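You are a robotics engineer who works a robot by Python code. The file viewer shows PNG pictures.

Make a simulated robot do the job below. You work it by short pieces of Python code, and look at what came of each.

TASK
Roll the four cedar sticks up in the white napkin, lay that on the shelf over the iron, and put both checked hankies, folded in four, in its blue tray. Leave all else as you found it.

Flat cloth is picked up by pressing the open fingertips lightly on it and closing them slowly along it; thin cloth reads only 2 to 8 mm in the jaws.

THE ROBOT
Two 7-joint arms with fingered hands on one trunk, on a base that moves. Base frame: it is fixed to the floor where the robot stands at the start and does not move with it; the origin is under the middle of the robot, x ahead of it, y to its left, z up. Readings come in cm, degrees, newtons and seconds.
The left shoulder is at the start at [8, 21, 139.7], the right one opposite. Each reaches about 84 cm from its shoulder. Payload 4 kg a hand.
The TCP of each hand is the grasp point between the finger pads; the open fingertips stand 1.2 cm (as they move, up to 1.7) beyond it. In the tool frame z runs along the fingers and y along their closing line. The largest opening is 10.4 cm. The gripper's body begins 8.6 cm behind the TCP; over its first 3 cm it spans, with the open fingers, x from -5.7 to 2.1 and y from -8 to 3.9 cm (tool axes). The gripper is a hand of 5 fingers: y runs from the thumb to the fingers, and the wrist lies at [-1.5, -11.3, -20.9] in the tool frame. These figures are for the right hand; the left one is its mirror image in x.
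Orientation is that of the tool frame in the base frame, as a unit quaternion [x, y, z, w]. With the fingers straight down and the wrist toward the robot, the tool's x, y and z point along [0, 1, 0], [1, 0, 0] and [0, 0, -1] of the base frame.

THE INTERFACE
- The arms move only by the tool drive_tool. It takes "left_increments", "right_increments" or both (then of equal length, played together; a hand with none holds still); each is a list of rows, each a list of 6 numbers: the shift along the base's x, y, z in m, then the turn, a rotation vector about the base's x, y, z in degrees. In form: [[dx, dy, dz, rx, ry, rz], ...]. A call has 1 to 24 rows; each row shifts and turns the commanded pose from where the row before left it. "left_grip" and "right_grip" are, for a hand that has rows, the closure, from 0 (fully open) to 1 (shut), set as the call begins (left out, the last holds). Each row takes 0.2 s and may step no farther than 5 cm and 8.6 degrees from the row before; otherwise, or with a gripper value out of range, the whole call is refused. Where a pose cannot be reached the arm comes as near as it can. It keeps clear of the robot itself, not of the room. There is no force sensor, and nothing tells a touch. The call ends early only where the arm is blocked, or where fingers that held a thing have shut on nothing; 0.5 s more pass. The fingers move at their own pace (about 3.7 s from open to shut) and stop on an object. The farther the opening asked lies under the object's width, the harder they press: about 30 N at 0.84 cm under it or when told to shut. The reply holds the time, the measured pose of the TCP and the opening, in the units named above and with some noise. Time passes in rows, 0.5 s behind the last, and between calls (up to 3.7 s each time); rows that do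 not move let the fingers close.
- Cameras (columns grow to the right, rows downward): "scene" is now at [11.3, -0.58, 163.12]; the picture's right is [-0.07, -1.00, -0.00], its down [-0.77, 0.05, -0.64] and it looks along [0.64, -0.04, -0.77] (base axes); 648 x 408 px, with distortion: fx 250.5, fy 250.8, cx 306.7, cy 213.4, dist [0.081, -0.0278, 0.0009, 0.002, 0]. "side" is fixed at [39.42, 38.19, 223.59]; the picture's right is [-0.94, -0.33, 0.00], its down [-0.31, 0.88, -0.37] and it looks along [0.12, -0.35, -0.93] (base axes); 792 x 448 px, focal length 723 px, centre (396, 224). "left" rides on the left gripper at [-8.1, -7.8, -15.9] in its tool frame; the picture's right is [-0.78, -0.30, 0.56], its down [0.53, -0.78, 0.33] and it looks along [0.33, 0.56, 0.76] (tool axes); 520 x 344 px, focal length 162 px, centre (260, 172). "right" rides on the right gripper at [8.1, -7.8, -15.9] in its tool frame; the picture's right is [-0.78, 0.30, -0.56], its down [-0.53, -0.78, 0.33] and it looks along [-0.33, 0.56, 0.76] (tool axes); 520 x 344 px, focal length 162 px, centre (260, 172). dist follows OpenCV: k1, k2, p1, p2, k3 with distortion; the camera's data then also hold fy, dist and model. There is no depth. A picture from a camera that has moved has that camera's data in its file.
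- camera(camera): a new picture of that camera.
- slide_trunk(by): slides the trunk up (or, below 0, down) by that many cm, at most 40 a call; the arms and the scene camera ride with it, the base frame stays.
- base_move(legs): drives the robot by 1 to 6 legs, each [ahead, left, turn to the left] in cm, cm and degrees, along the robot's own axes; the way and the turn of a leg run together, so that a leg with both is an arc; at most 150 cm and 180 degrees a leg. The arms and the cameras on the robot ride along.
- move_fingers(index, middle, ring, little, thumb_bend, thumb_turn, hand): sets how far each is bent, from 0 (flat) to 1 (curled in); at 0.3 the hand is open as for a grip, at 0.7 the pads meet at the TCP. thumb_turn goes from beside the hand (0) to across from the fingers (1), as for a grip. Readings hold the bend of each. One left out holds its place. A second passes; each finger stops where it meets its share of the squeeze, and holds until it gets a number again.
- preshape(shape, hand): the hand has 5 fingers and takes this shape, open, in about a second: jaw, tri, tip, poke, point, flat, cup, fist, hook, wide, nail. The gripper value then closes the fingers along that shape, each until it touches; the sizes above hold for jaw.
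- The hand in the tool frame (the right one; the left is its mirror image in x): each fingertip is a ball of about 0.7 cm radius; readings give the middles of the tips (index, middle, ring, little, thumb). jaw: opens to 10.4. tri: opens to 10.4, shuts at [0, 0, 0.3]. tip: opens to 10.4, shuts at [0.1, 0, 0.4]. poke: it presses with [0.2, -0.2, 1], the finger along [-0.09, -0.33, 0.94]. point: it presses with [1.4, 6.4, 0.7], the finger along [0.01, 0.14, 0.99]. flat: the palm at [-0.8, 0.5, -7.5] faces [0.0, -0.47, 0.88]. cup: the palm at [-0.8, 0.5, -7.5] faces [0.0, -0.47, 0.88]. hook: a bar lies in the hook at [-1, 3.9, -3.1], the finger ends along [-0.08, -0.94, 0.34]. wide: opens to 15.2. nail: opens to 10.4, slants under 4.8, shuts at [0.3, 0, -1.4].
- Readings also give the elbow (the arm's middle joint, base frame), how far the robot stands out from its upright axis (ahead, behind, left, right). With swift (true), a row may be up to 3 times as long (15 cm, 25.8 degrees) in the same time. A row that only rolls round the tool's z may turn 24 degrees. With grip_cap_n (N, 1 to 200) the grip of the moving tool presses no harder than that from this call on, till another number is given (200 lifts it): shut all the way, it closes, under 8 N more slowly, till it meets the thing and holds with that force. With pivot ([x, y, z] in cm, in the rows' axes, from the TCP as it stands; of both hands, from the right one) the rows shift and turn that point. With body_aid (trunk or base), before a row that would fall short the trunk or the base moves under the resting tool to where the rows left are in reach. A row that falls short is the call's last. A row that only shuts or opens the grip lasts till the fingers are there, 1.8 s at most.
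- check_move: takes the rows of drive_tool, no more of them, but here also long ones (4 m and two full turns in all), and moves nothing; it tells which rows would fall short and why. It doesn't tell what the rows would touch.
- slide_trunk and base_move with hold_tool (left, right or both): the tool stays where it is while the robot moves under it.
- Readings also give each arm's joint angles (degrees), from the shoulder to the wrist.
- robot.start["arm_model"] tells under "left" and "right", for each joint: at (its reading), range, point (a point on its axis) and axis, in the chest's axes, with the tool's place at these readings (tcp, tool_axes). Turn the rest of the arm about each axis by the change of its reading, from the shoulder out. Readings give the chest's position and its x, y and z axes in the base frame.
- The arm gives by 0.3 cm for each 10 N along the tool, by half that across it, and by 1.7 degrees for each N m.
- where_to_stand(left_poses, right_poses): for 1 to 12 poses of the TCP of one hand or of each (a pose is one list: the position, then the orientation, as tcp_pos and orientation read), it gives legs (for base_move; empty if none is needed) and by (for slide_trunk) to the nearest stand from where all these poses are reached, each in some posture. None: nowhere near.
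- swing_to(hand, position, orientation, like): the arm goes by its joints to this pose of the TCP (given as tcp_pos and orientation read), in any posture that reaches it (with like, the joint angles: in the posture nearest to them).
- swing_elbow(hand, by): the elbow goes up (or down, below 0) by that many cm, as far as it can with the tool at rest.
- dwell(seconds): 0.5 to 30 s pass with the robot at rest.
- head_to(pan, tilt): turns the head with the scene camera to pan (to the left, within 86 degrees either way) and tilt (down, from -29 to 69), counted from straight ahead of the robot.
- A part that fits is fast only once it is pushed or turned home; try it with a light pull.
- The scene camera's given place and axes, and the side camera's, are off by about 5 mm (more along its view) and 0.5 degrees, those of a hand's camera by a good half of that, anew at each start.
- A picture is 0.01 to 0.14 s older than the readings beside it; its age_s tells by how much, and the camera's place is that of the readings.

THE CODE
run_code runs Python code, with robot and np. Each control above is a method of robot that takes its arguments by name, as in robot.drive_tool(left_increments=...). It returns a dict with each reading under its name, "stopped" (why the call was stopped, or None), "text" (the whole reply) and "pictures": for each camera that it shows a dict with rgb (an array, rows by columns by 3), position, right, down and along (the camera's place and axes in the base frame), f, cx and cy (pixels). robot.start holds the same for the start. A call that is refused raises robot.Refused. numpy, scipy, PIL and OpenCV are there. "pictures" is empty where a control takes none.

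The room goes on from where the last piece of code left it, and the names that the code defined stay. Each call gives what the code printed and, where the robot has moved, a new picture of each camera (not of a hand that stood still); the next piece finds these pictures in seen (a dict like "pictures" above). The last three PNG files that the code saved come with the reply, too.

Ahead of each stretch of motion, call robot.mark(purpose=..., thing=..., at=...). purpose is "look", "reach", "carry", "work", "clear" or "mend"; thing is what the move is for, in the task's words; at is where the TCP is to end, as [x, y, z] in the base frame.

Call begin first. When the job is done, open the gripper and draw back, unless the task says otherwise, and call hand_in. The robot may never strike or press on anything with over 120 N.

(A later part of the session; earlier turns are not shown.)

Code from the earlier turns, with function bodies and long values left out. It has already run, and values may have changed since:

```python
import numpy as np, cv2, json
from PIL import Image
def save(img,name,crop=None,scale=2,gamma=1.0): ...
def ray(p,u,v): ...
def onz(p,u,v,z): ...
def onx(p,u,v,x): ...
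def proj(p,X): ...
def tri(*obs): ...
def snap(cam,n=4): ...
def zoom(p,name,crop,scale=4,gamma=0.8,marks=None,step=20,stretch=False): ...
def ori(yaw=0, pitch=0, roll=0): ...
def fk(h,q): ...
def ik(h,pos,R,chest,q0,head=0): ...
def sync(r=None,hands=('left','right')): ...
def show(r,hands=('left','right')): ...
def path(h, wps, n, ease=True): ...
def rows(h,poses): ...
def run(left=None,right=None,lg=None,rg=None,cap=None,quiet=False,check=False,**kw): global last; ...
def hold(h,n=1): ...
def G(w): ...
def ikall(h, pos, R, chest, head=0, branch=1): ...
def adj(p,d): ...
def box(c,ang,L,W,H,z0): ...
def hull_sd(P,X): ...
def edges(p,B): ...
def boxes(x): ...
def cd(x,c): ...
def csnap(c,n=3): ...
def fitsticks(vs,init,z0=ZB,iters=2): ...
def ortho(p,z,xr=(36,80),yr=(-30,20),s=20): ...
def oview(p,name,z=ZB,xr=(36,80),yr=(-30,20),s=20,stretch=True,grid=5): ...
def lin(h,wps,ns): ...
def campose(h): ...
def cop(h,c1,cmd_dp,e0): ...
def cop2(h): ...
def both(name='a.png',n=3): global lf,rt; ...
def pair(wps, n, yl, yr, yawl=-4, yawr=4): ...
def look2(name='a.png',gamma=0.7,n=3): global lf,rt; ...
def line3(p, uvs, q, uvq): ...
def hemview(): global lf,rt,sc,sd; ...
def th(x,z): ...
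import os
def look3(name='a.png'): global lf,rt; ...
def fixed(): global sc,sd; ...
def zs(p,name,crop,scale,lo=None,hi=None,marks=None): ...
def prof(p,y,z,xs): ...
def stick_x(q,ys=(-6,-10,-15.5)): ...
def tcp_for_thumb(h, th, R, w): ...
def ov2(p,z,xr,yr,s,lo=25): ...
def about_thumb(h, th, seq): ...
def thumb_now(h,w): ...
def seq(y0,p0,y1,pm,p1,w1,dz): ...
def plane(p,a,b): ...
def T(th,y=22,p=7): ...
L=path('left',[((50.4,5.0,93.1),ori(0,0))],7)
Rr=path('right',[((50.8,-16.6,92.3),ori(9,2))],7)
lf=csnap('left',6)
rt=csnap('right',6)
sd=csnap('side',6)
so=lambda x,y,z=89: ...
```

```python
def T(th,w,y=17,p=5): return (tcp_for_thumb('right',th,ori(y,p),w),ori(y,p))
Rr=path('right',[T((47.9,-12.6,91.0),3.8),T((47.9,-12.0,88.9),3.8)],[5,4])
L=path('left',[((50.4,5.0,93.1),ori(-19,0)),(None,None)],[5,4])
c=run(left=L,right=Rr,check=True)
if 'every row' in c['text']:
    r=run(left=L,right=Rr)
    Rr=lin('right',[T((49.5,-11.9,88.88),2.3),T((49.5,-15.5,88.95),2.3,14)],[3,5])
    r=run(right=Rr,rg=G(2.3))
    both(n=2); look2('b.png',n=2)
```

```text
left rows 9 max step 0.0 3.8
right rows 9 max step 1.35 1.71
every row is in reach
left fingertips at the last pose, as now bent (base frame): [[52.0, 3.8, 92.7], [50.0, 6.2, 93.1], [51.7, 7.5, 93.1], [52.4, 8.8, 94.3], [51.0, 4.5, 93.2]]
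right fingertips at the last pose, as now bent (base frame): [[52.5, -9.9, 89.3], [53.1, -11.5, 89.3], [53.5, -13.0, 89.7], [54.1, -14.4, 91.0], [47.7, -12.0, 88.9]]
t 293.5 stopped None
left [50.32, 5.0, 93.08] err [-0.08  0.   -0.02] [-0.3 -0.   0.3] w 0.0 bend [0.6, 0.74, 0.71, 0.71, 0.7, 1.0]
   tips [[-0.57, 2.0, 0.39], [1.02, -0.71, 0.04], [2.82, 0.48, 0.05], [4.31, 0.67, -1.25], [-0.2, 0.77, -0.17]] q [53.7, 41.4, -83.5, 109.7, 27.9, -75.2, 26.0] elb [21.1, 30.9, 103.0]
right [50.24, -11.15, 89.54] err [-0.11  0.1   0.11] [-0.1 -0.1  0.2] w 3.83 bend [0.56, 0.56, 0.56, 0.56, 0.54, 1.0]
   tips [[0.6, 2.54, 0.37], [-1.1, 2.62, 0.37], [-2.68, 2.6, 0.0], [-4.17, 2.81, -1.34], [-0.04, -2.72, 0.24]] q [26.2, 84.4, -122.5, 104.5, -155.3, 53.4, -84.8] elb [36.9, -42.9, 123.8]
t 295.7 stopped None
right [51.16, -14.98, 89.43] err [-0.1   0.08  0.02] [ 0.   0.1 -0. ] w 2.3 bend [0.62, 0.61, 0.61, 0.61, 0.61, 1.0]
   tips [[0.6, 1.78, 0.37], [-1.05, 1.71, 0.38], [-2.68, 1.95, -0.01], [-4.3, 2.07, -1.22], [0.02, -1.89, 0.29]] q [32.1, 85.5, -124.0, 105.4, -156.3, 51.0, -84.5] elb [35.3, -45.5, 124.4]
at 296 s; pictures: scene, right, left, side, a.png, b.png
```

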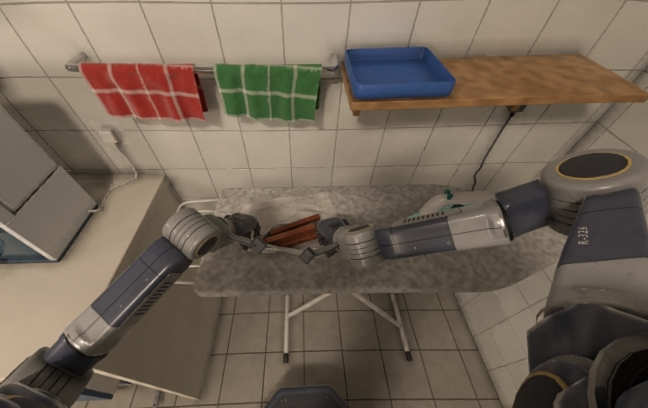

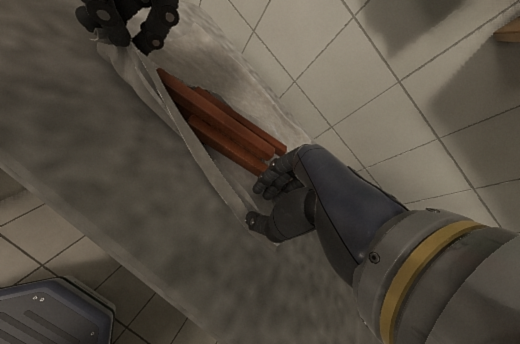

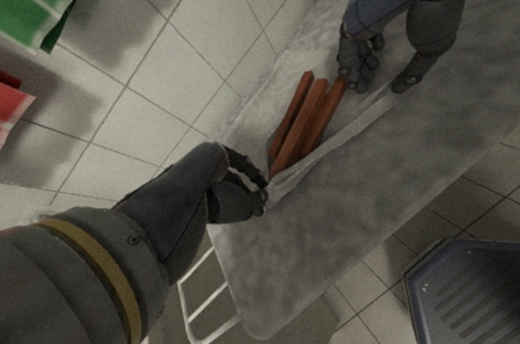

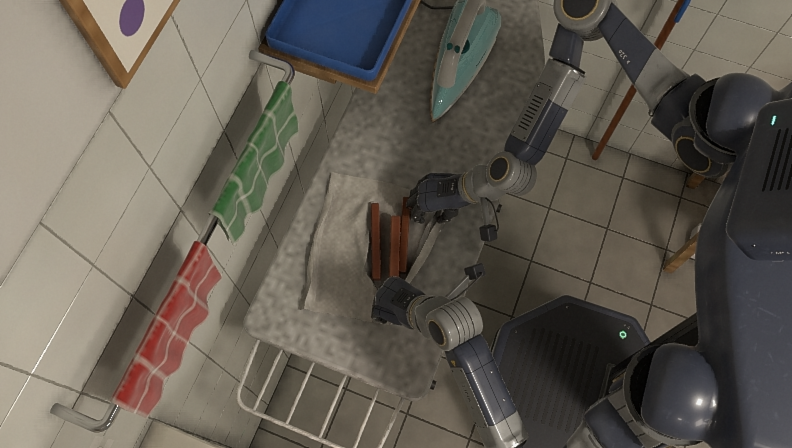

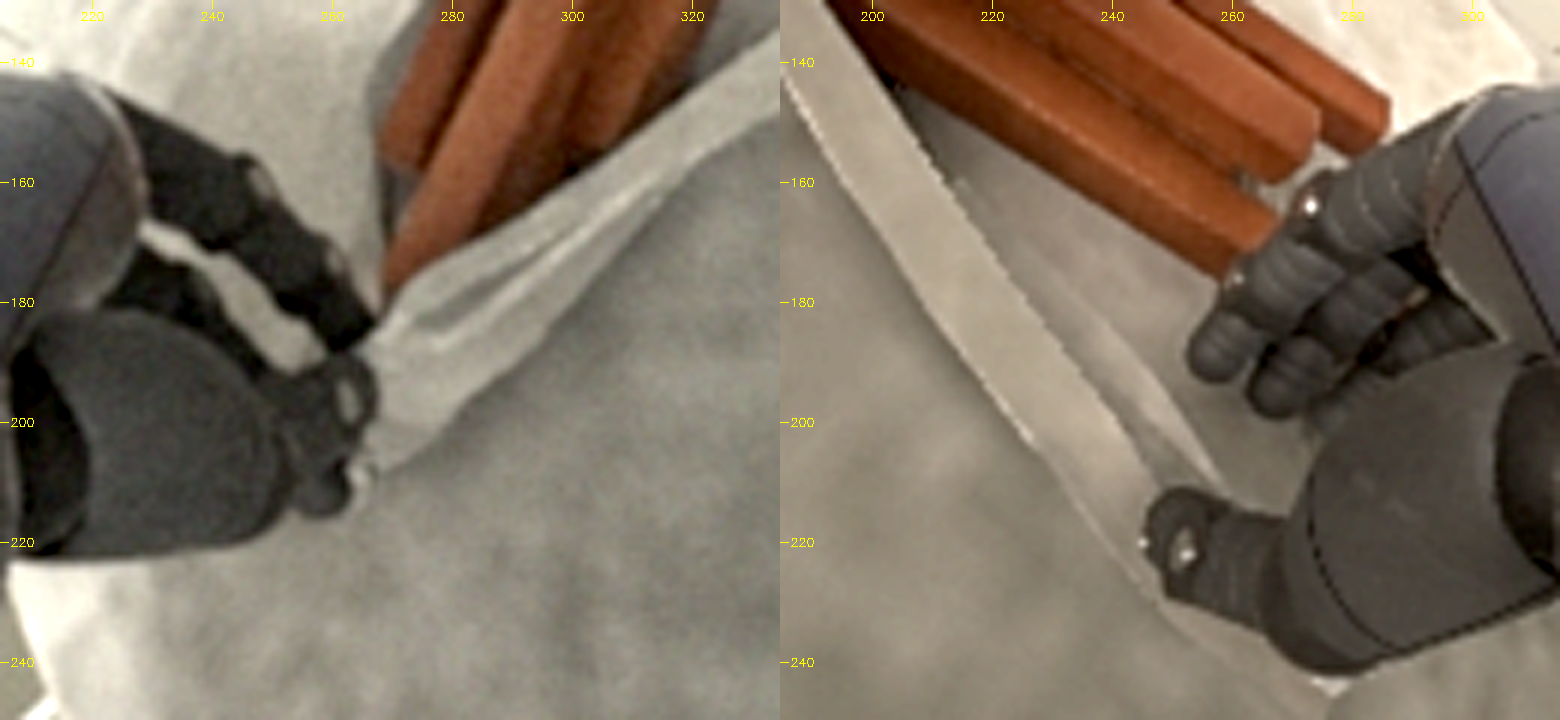

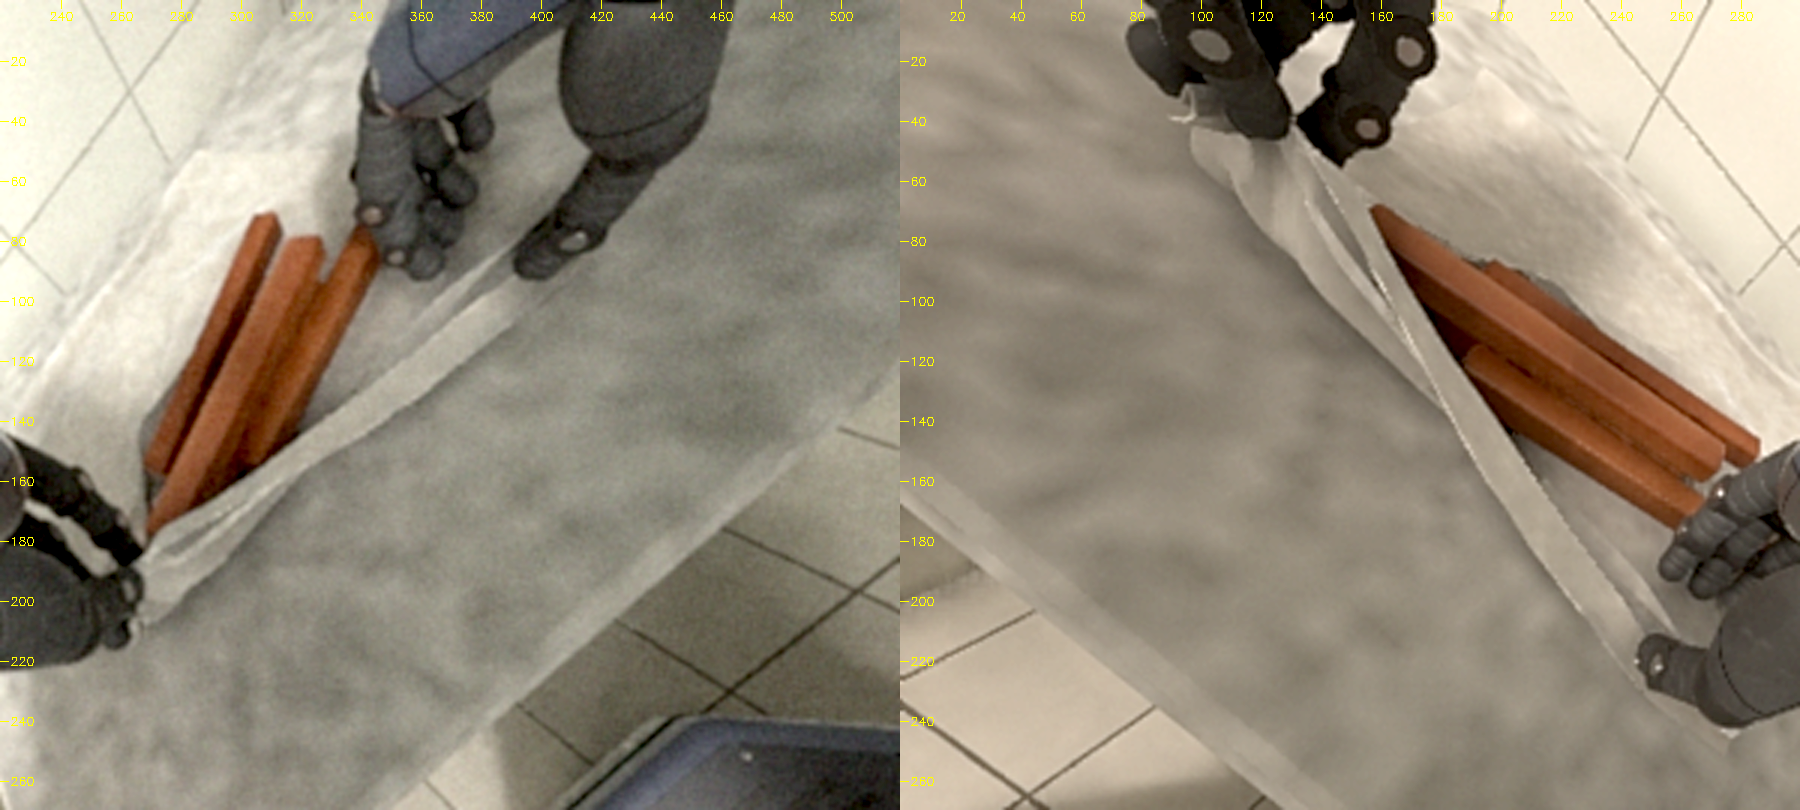

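```python
Rr=path('right',[T((48.9,-15.0,90.2),2.3,14),T((48.3,-11.5,91.7),2.3,13),T((48.4,-8.0,91.6),2.3,12),T((48.55,-7.9,88.93),2.3,12)],[2,3,4,4])
L=path('left',[((50.6,5.0,93.5),ori(-19,-25)),(None,None)],[7,6])
c=run(left=L,right=Rr,check=True)
if 'every row' in c['text']:
    r=run(left=L,right=Rr)
    both(n=2); look2('b.png',n=2)
```

```text
left rows 13 max step 0.1 3.57
right rows 13 max step 1.5 0.33
every row is in reach
left fingertips at the last pose, as now bent (base frame): [[51.9, 3.9, 92.3], [50.2, 6.1, 93.8], [51.8, 7.5, 93.3], [53.0, 8.7, 94.3], [51.2, 4.6, 93.3]]
right fingertips at the last pose, as now bent (base frame): [[51.9, -6.5, 89.2], [52.3, -8.2, 89.2], [52.7, -9.7, 89.6], [53.1, -11.3, 90.8], [48.5, -7.9, 88.9]]
t 299.4 stopped None
left [50.53, 4.96, 93.49] err [-0.07 -0.04 -0.01] [-0.   0.2 -0.1] w 0.0 bend [0.6, 0.74, 0.71, 0.71, 0.7, 1.0]
   tips [[-0.57, 2.0, 0.39], [1.02, -0.71, 0.04], [2.82, 0.48, 0.05], [4.31, 0.67, -1.25], [-0.2, 0.77, -0.17]] q [32.5, 56.3, -71.4, 89.0, 49.2, -94.1, 26.3] elb [30.8, 28.7, 108.6]
right [50.23, -7.38, 89.6] err [-0.1   0.14  0.21] [ 0.  -0.5  0.1] w 2.32 bend [0.62, 0.62, 0.61, 0.61, 0.61, 1.0]
   tips [[0.6, 1.78, 0.37], [-1.05, 1.71, 0.38], [-2.68, 1.95, -0.01], [-4.3, 2.07, -1.22], [0.02, -1.89, 0.29]] q [17.5, 81.4, -119.1, 100.9, -153.6, 62.5, -80.2] elb [38.7, -38.8, 122.2]
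at 299 s; pictures: scene, right, left, side, a.png, b.png
```

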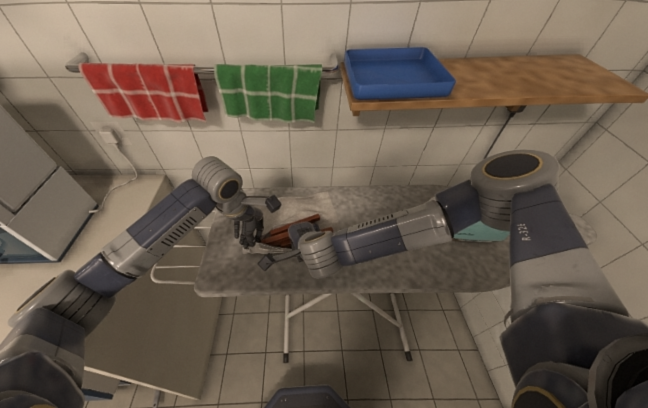

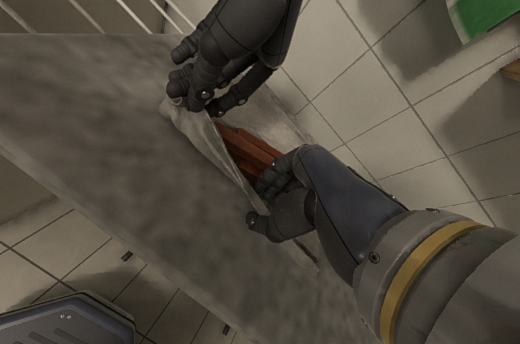

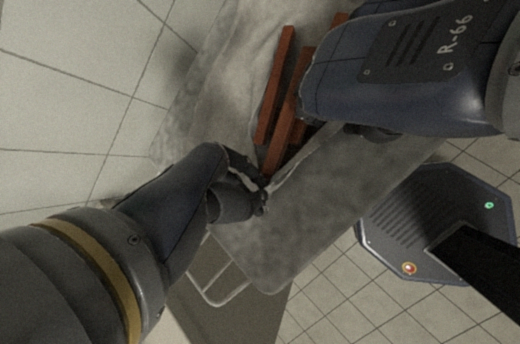

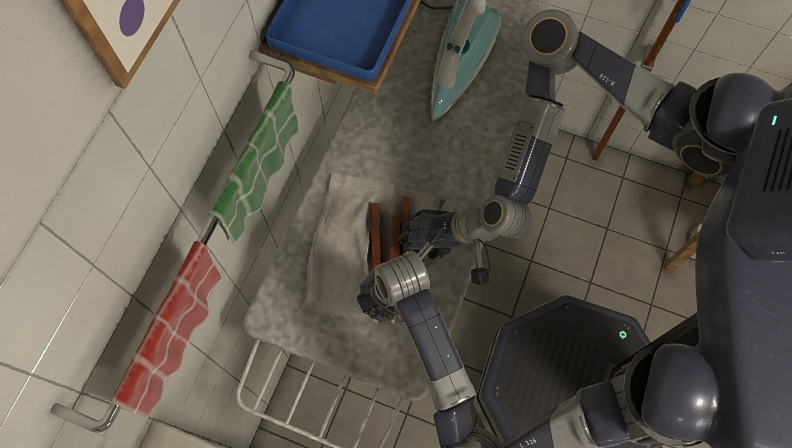

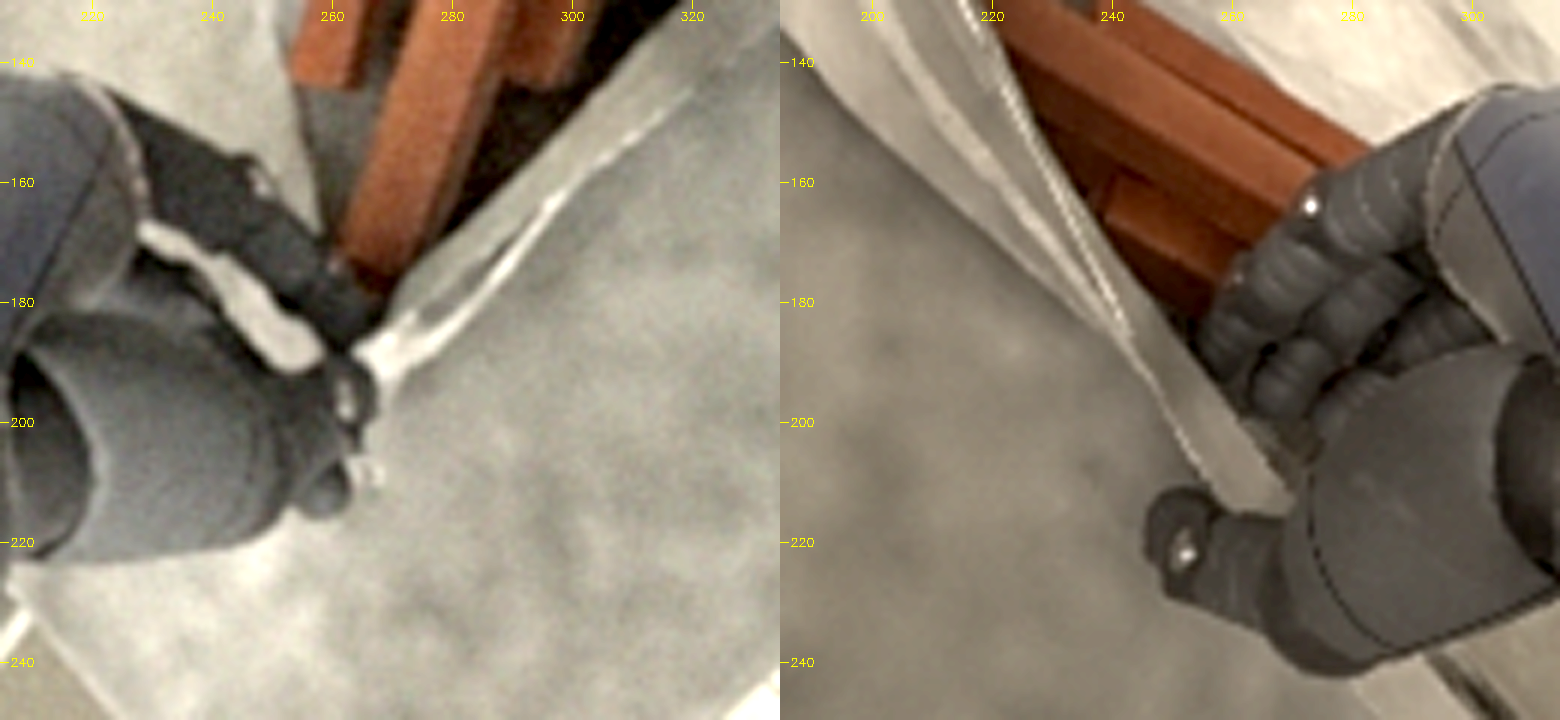

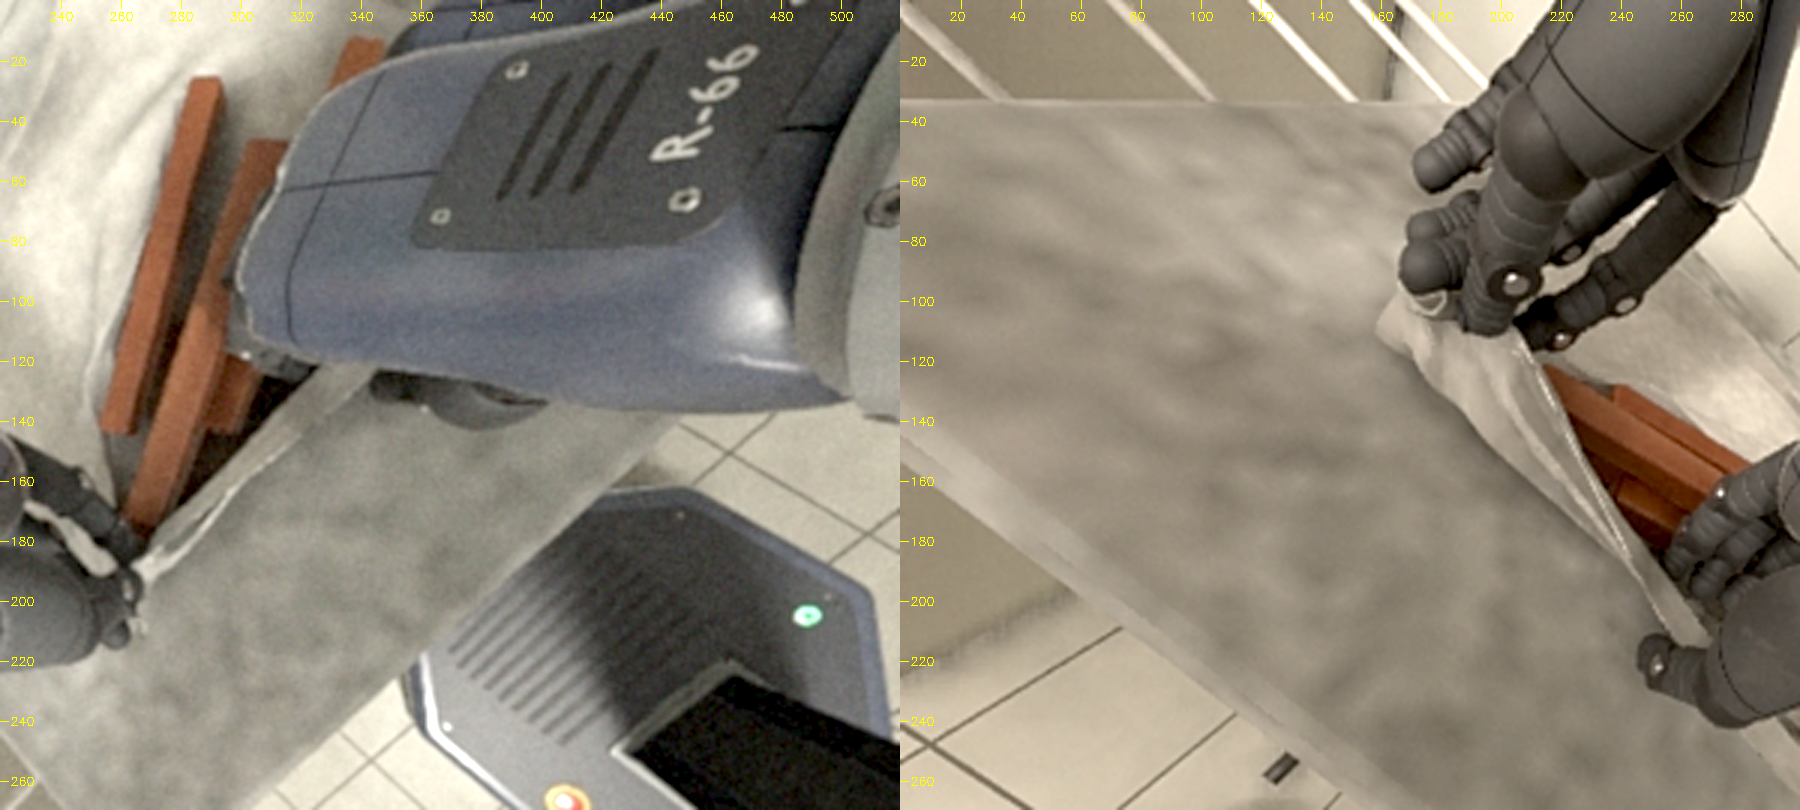

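```python
Rr=lin('right',[T((49.9,-7.8,88.98),1.0,10,7)],[4])
r=run(right=Rr,rg=G(1.25))
both(n=2); look2('b.png',n=2)
```

```text
t 300.7 stopped None
right [50.95, -7.49, 89.58] err [-0.09  0.11  0.16] [-0.  -0.1  0.1] w 1.05 bend [0.69, 0.7, 0.7, 0.7, 0.67, 1.0]
   tips [[0.54, 1.0, 0.33], [-1.14, 0.96, 0.15], [-2.69, 0.8, -0.01], [-4.23, 1.0, -1.19], [0.02, -0.27, -0.12]] q [17.2, 80.6, -119.0, 100.2, -155.5, 64.1, -78.1] elb [38.7, -38.6, 121.8]
at 301 s; pictures: scene, right, side, a.png, b.png
```

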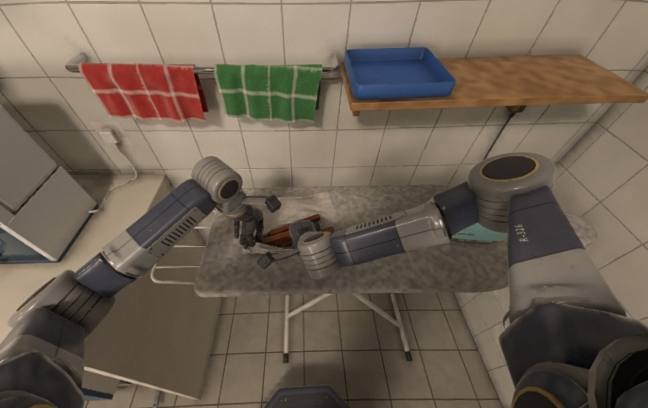

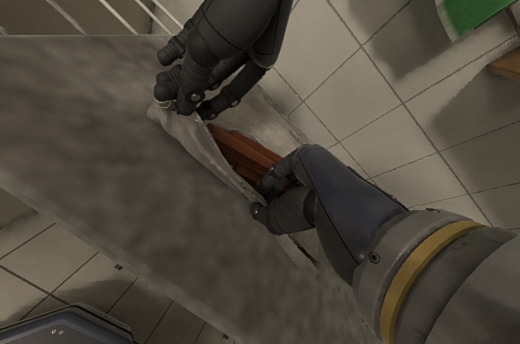

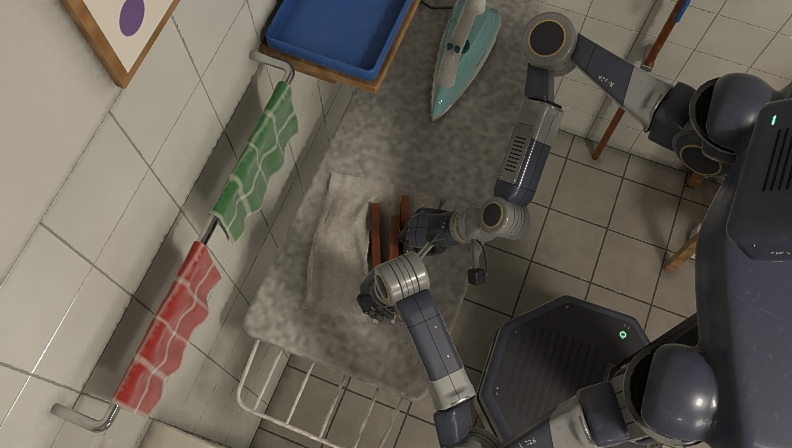

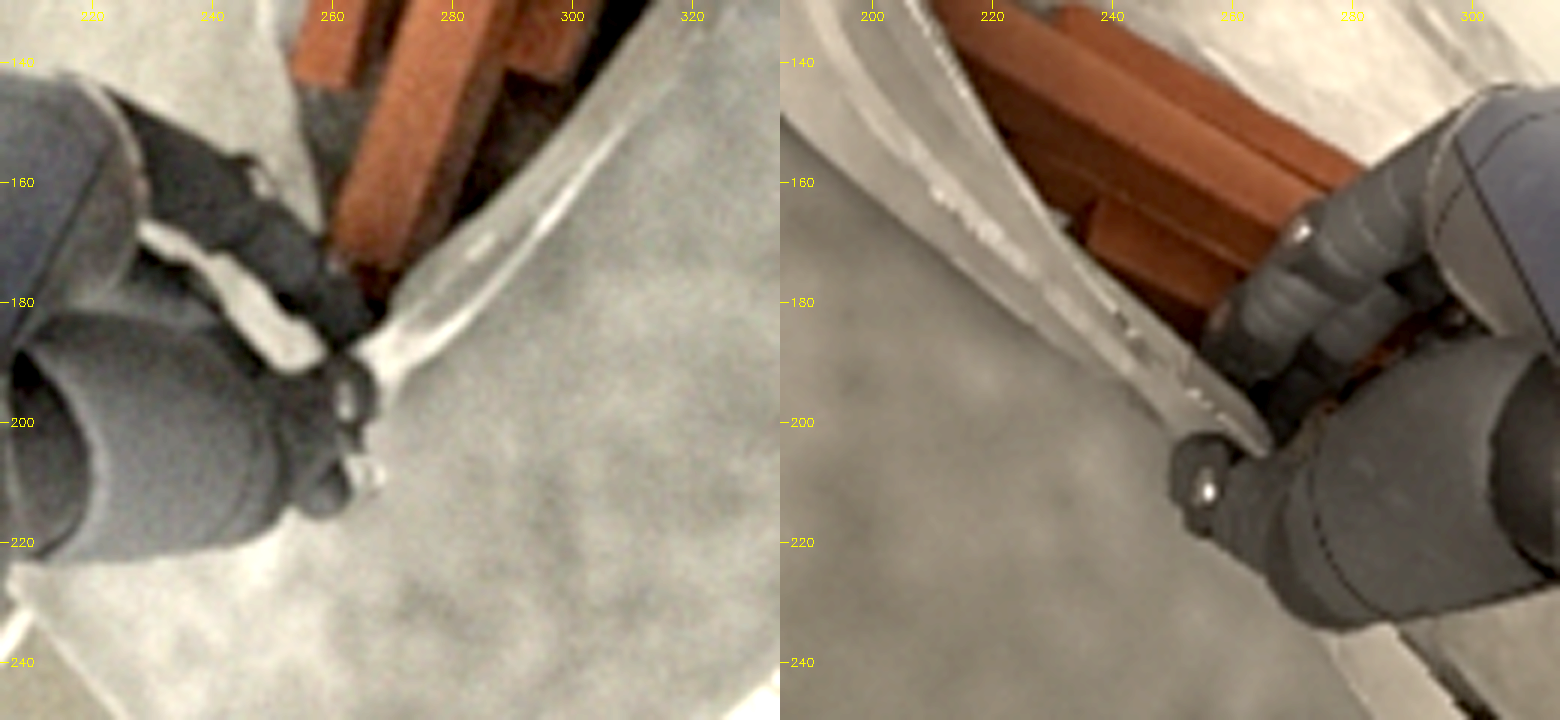

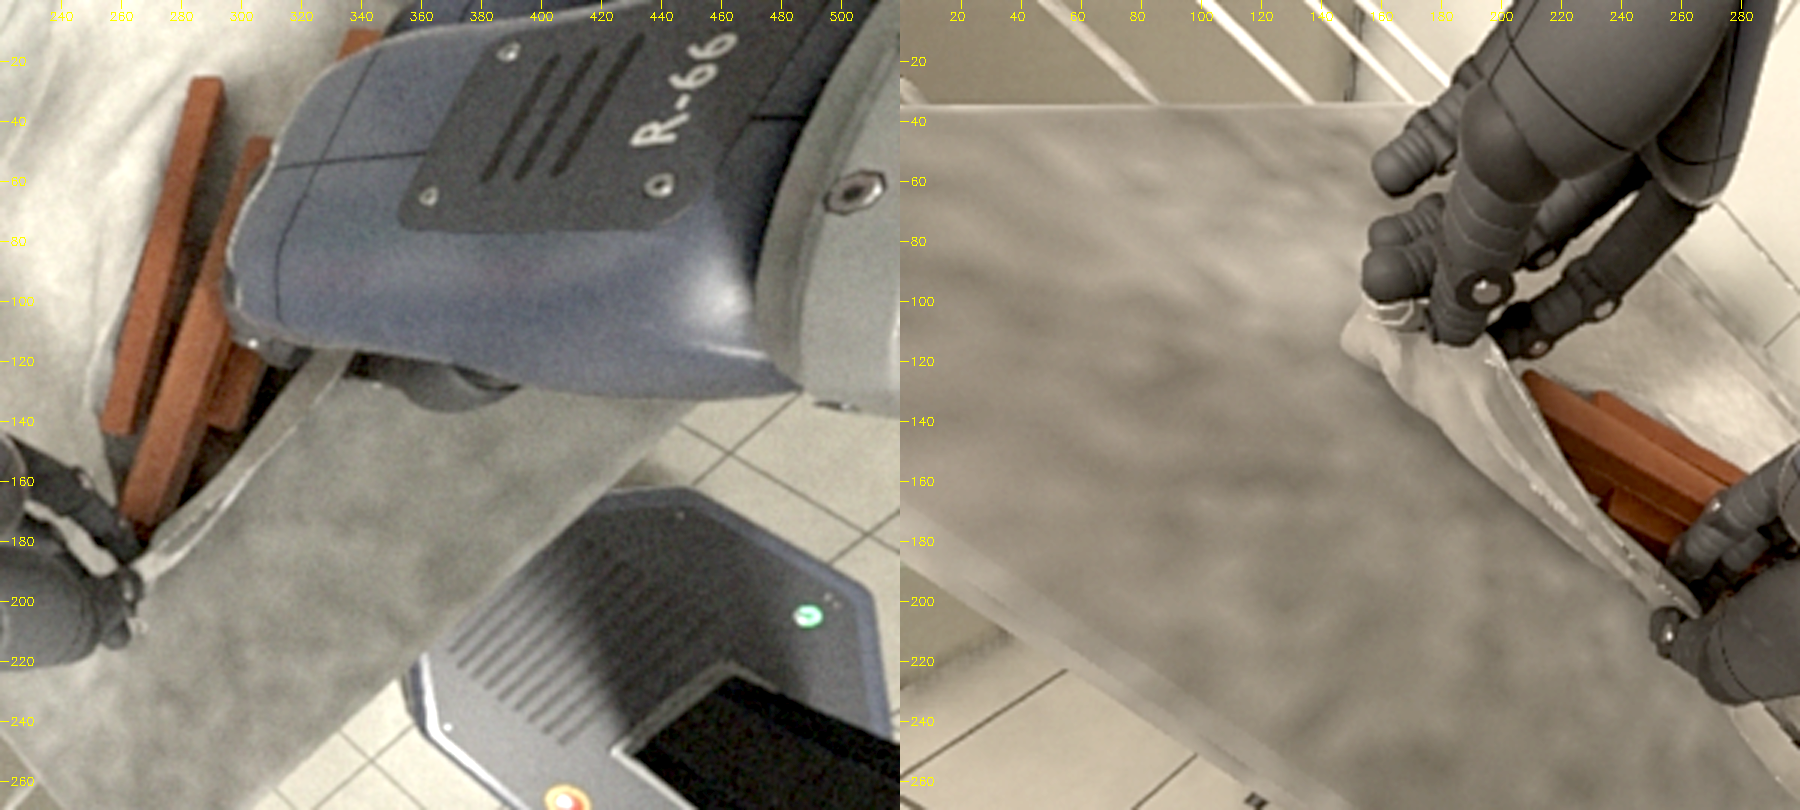

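```python
robot.mark(purpose='work',thing='white napkin: near flap over the sticks',at=[58.3,-7.4,92.2])
r=run(right=hold('right',2),rg=1,cap=20)
Rr=path('right',[((51.6,-7.6,91.2),ori(11,5)),((53.2,-7.6,92.6),ori(12,3))],6)
L=path('left',[((51.8,5.0,93.4),ori(-19,-30))],6)
r=run(left=L,right=Rr)
both(n=2); sc=csnap('scene',2); zoom(sc,'c.png',(220,170,380,300),7,stretch=True); rt=csnap('right',2); zoom(rt,'b.png',(100,60,420,344),3,stretch=True)
```

```text
t 302.2 stopped None
right [50.93, -7.47, 89.52] err [-0.11  0.13  0.1 ] [-0.  -0.1 -0. ] w 0.51 bend [0.7, 0.71, 0.71, 0.71, 0.7, 1.0]
   tips [[0.57, 0.77, 0.3], [-1.09, 0.59, 0.19], [-2.65, 0.49, 0.06], [-4.28, 0.68, -1.14], [-0.04, -0.21, -0.02]] q [17.1, 80.5, -119.1, 100.1, -155.5, 64.2, -78.1] elb [38.7, -38.6, 121.8]
t 304.1 stopped None
left [51.81, 5.01, 93.43] err [0.01 0.01 0.03] [ 0.1 -0.   0. ] w 0.0 bend [0.6, 0.74, 0.71, 0.71, 0.7, 1.0]
   tips [[-0.57, 2.0, 0.39], [1.02, -0.71, 0.04], [2.82, 0.48, 0.05], [4.31, 0.67, -1.25], [-0.2, 0.77, -0.17]] q [27.8, 59.2, -69.5, 80.9, 52.4, -96.0, 24.1] elb [32.6, 27.4, 109.8]
right [53.16, -7.5, 92.6] err [-0.04  0.1   0.  ] [-0.2  0.1 -0.1] w 0.46 bend [0.7, 0.71, 0.71, 0.71, 0.7, 1.0]
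   tips [[0.78, 0.78, 0.31], [-1.05, 0.56, 0.2], [-2.72, 0.4, 0.04], [-4.28, 0.56, -1.27], [0.08, -0.15, -0.06]] q [17.6, 87.3, -114.9, 97.4, -141.3, 58.9, -88.5] elb [38.9, -38.9, 125.2]
at 304 s; pictures: scene, right, left, side, a.png, c.png, b.png
```

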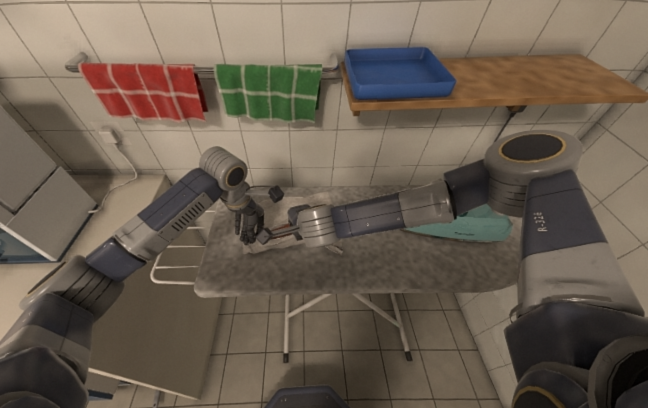

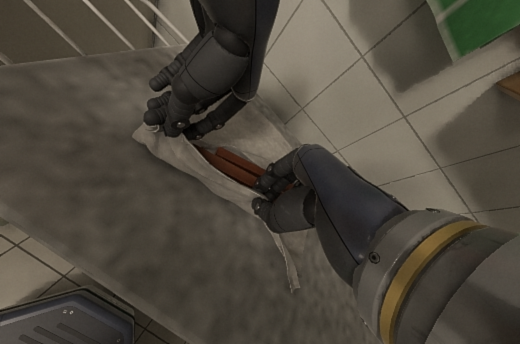

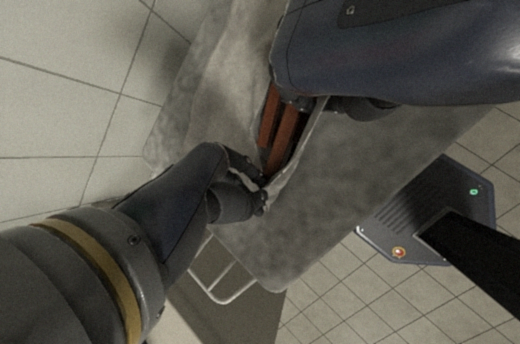

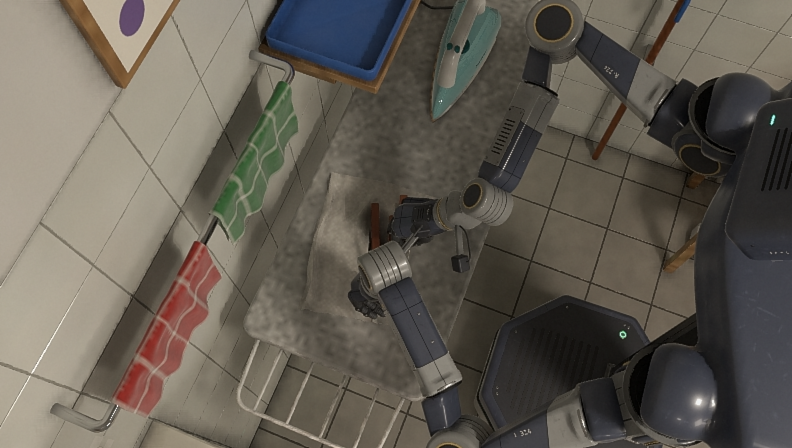

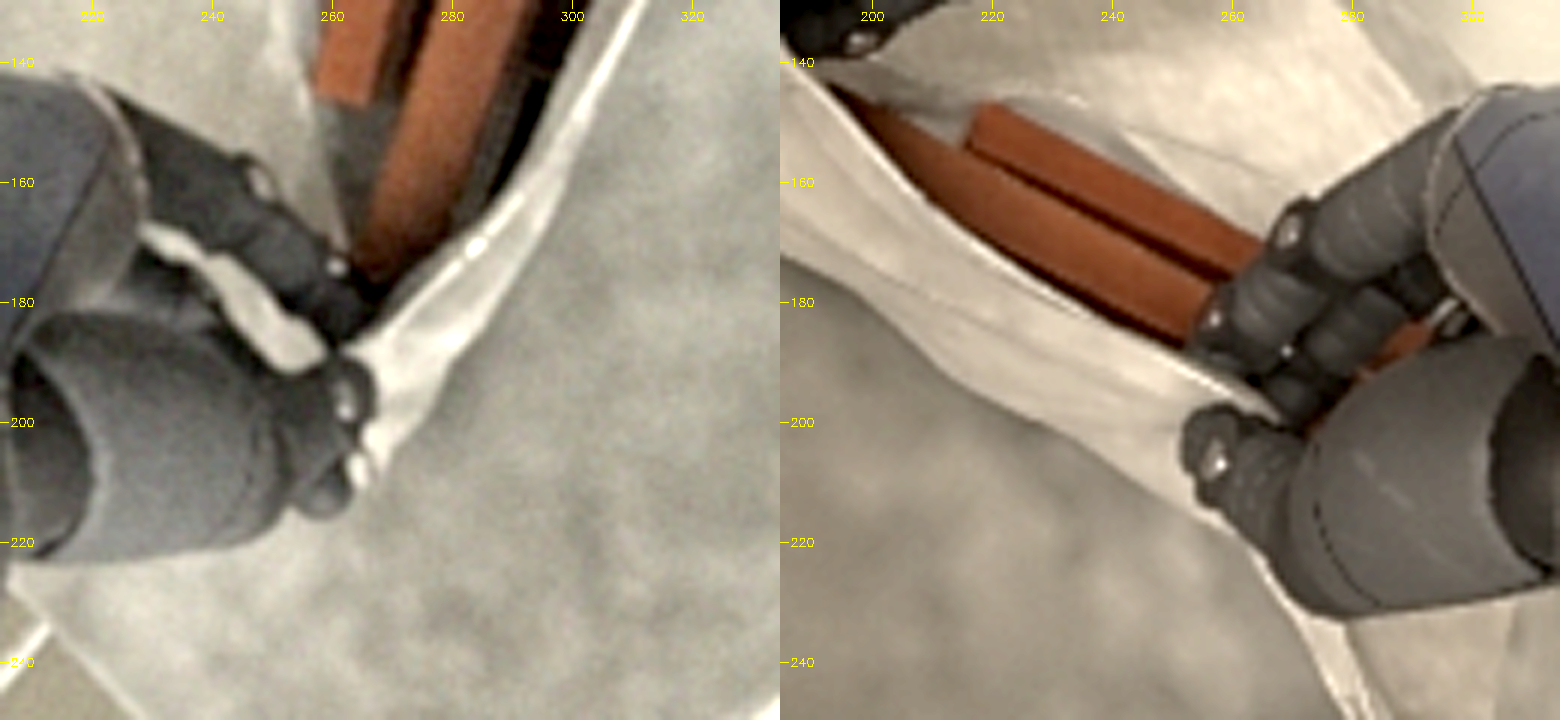

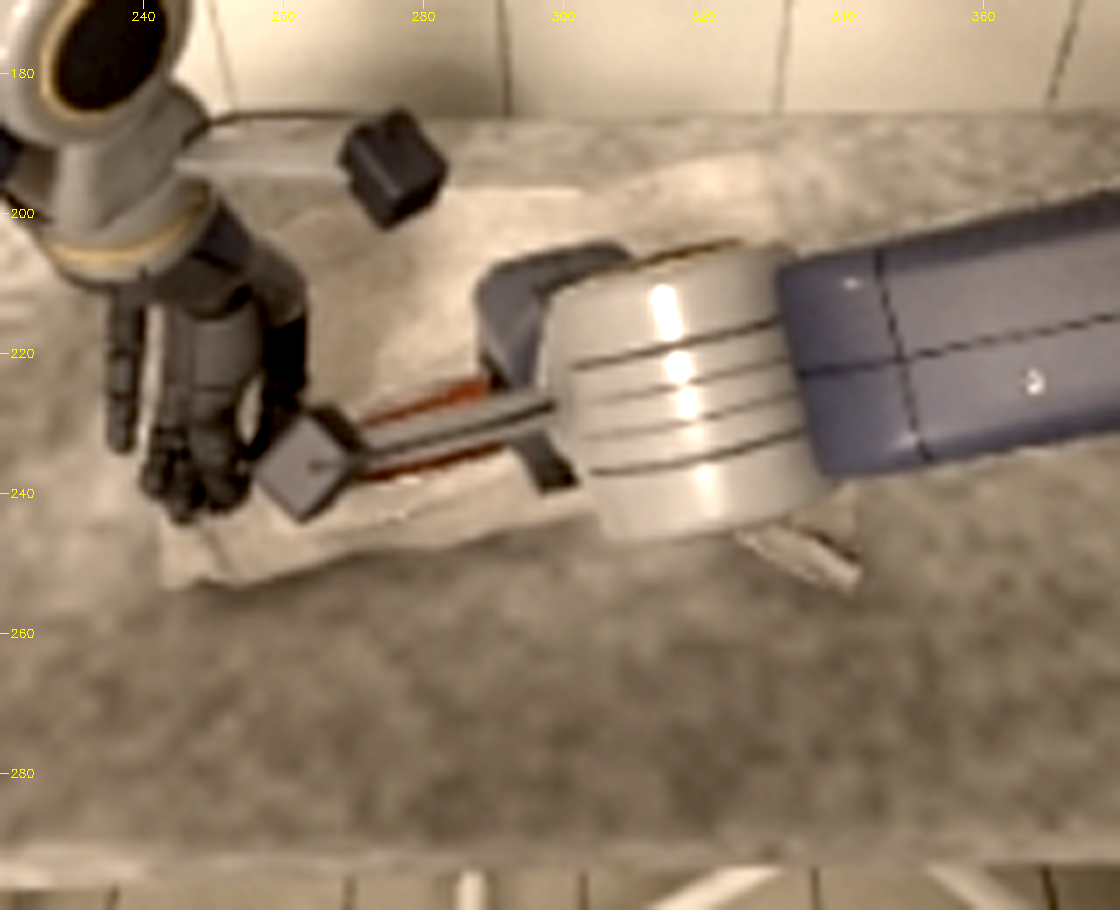

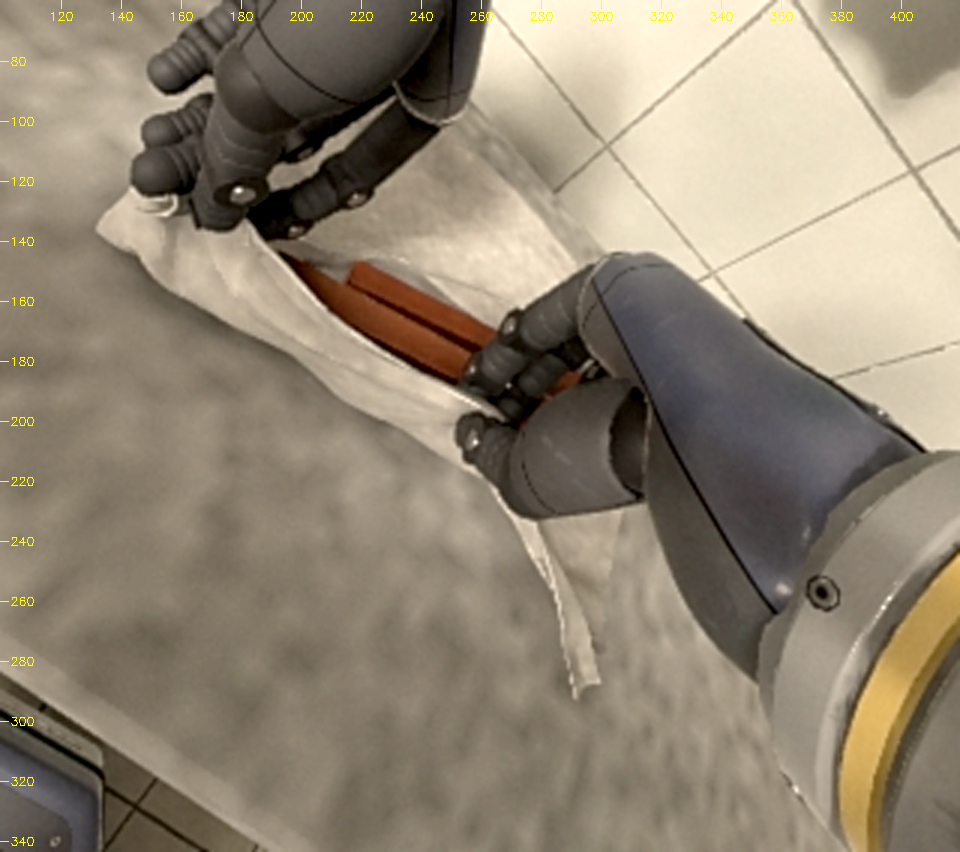

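```python
Rr=path('right',[((56.0,-7.8,92.8),ori(12,0)),((59.0,-7.9,92.2),ori(12,-2))],8)
L=path('left',[((54.2,5.0,92.8),ori(-19,-33)),((56.5,5.2,91.8),ori(-19,-36))],8)
c=run(left=L,right=Rr,check=True)
if 'every row' in c['text']:
    r=run(left=L,right=Rr)
    sd=csnap('side',2); oview(sd,'a.png',88.8,(44,78),(-26,14),22,True)
    lf=csnap('left',2); zoom(lf,'c.png',(120,0,440,284),3,stretch=True); rt=csnap('right',2); zoom(rt,'b.png',(100,60,420,344),3,stretch=True)
```

```text
left rows 8 max step 0.74 0.9
right rows 8 max step 0.86 0.88
every row is in reach
left fingertips at the last pose, as now bent (base frame): [[57.5, 4.2, 90.3], [56.2, 6.3, 92.2], [57.7, 7.7, 91.5], [59.0, 8.8, 92.4], [57.0, 4.8, 91.4]]
right fingertips at the last pose, as now bent (base frame): [[59.6, -6.9, 91.9], [59.7, -8.7, 92.0], [59.9, -10.4, 92.2], [60.5, -11.8, 93.4], [58.8, -7.8, 92.2]]
t 306.3 stopped None
left [56.5, 5.14, 91.83] err [ 0.   -0.06  0.03] [ 0.  -0.  -0.1] w 0.0 bend [0.6, 0.74, 0.71, 0.71, 0.7, 1.0]
   tips [[-0.57, 2.0, 0.39], [1.02, -0.71, 0.04], [2.82, 0.48, 0.05], [4.31, 0.67, -1.25], [-0.04, 0.8, -0.11]] q [17.7, 64.3, -66.5, 58.8, 55.7, -93.6, 15.2] elb [35.9, 23.7, 112.0]
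right [58.93, -7.77, 92.29] err [-0.07  0.13  0.09] [ 0.3 -0.3  0.3] w 0.27 bend [0.69, 0.71, 0.71, 0.71, 0.71, 1.0]
   tips [[0.73, 0.86, 0.44], [-1.15, 0.54, 0.15], [-2.72, 0.4, 0.04], [-4.28, 0.56, -1.27], [-0.02, -0.14, 0.03]] q [14.9, 88.5, -113.6, 81.9, -125.8, 50.4, -105.0] elb [39.4, -37.6, 125.8]
at 307 s; pictures: scene, right, left, side, a.png, c.png, b.png
```

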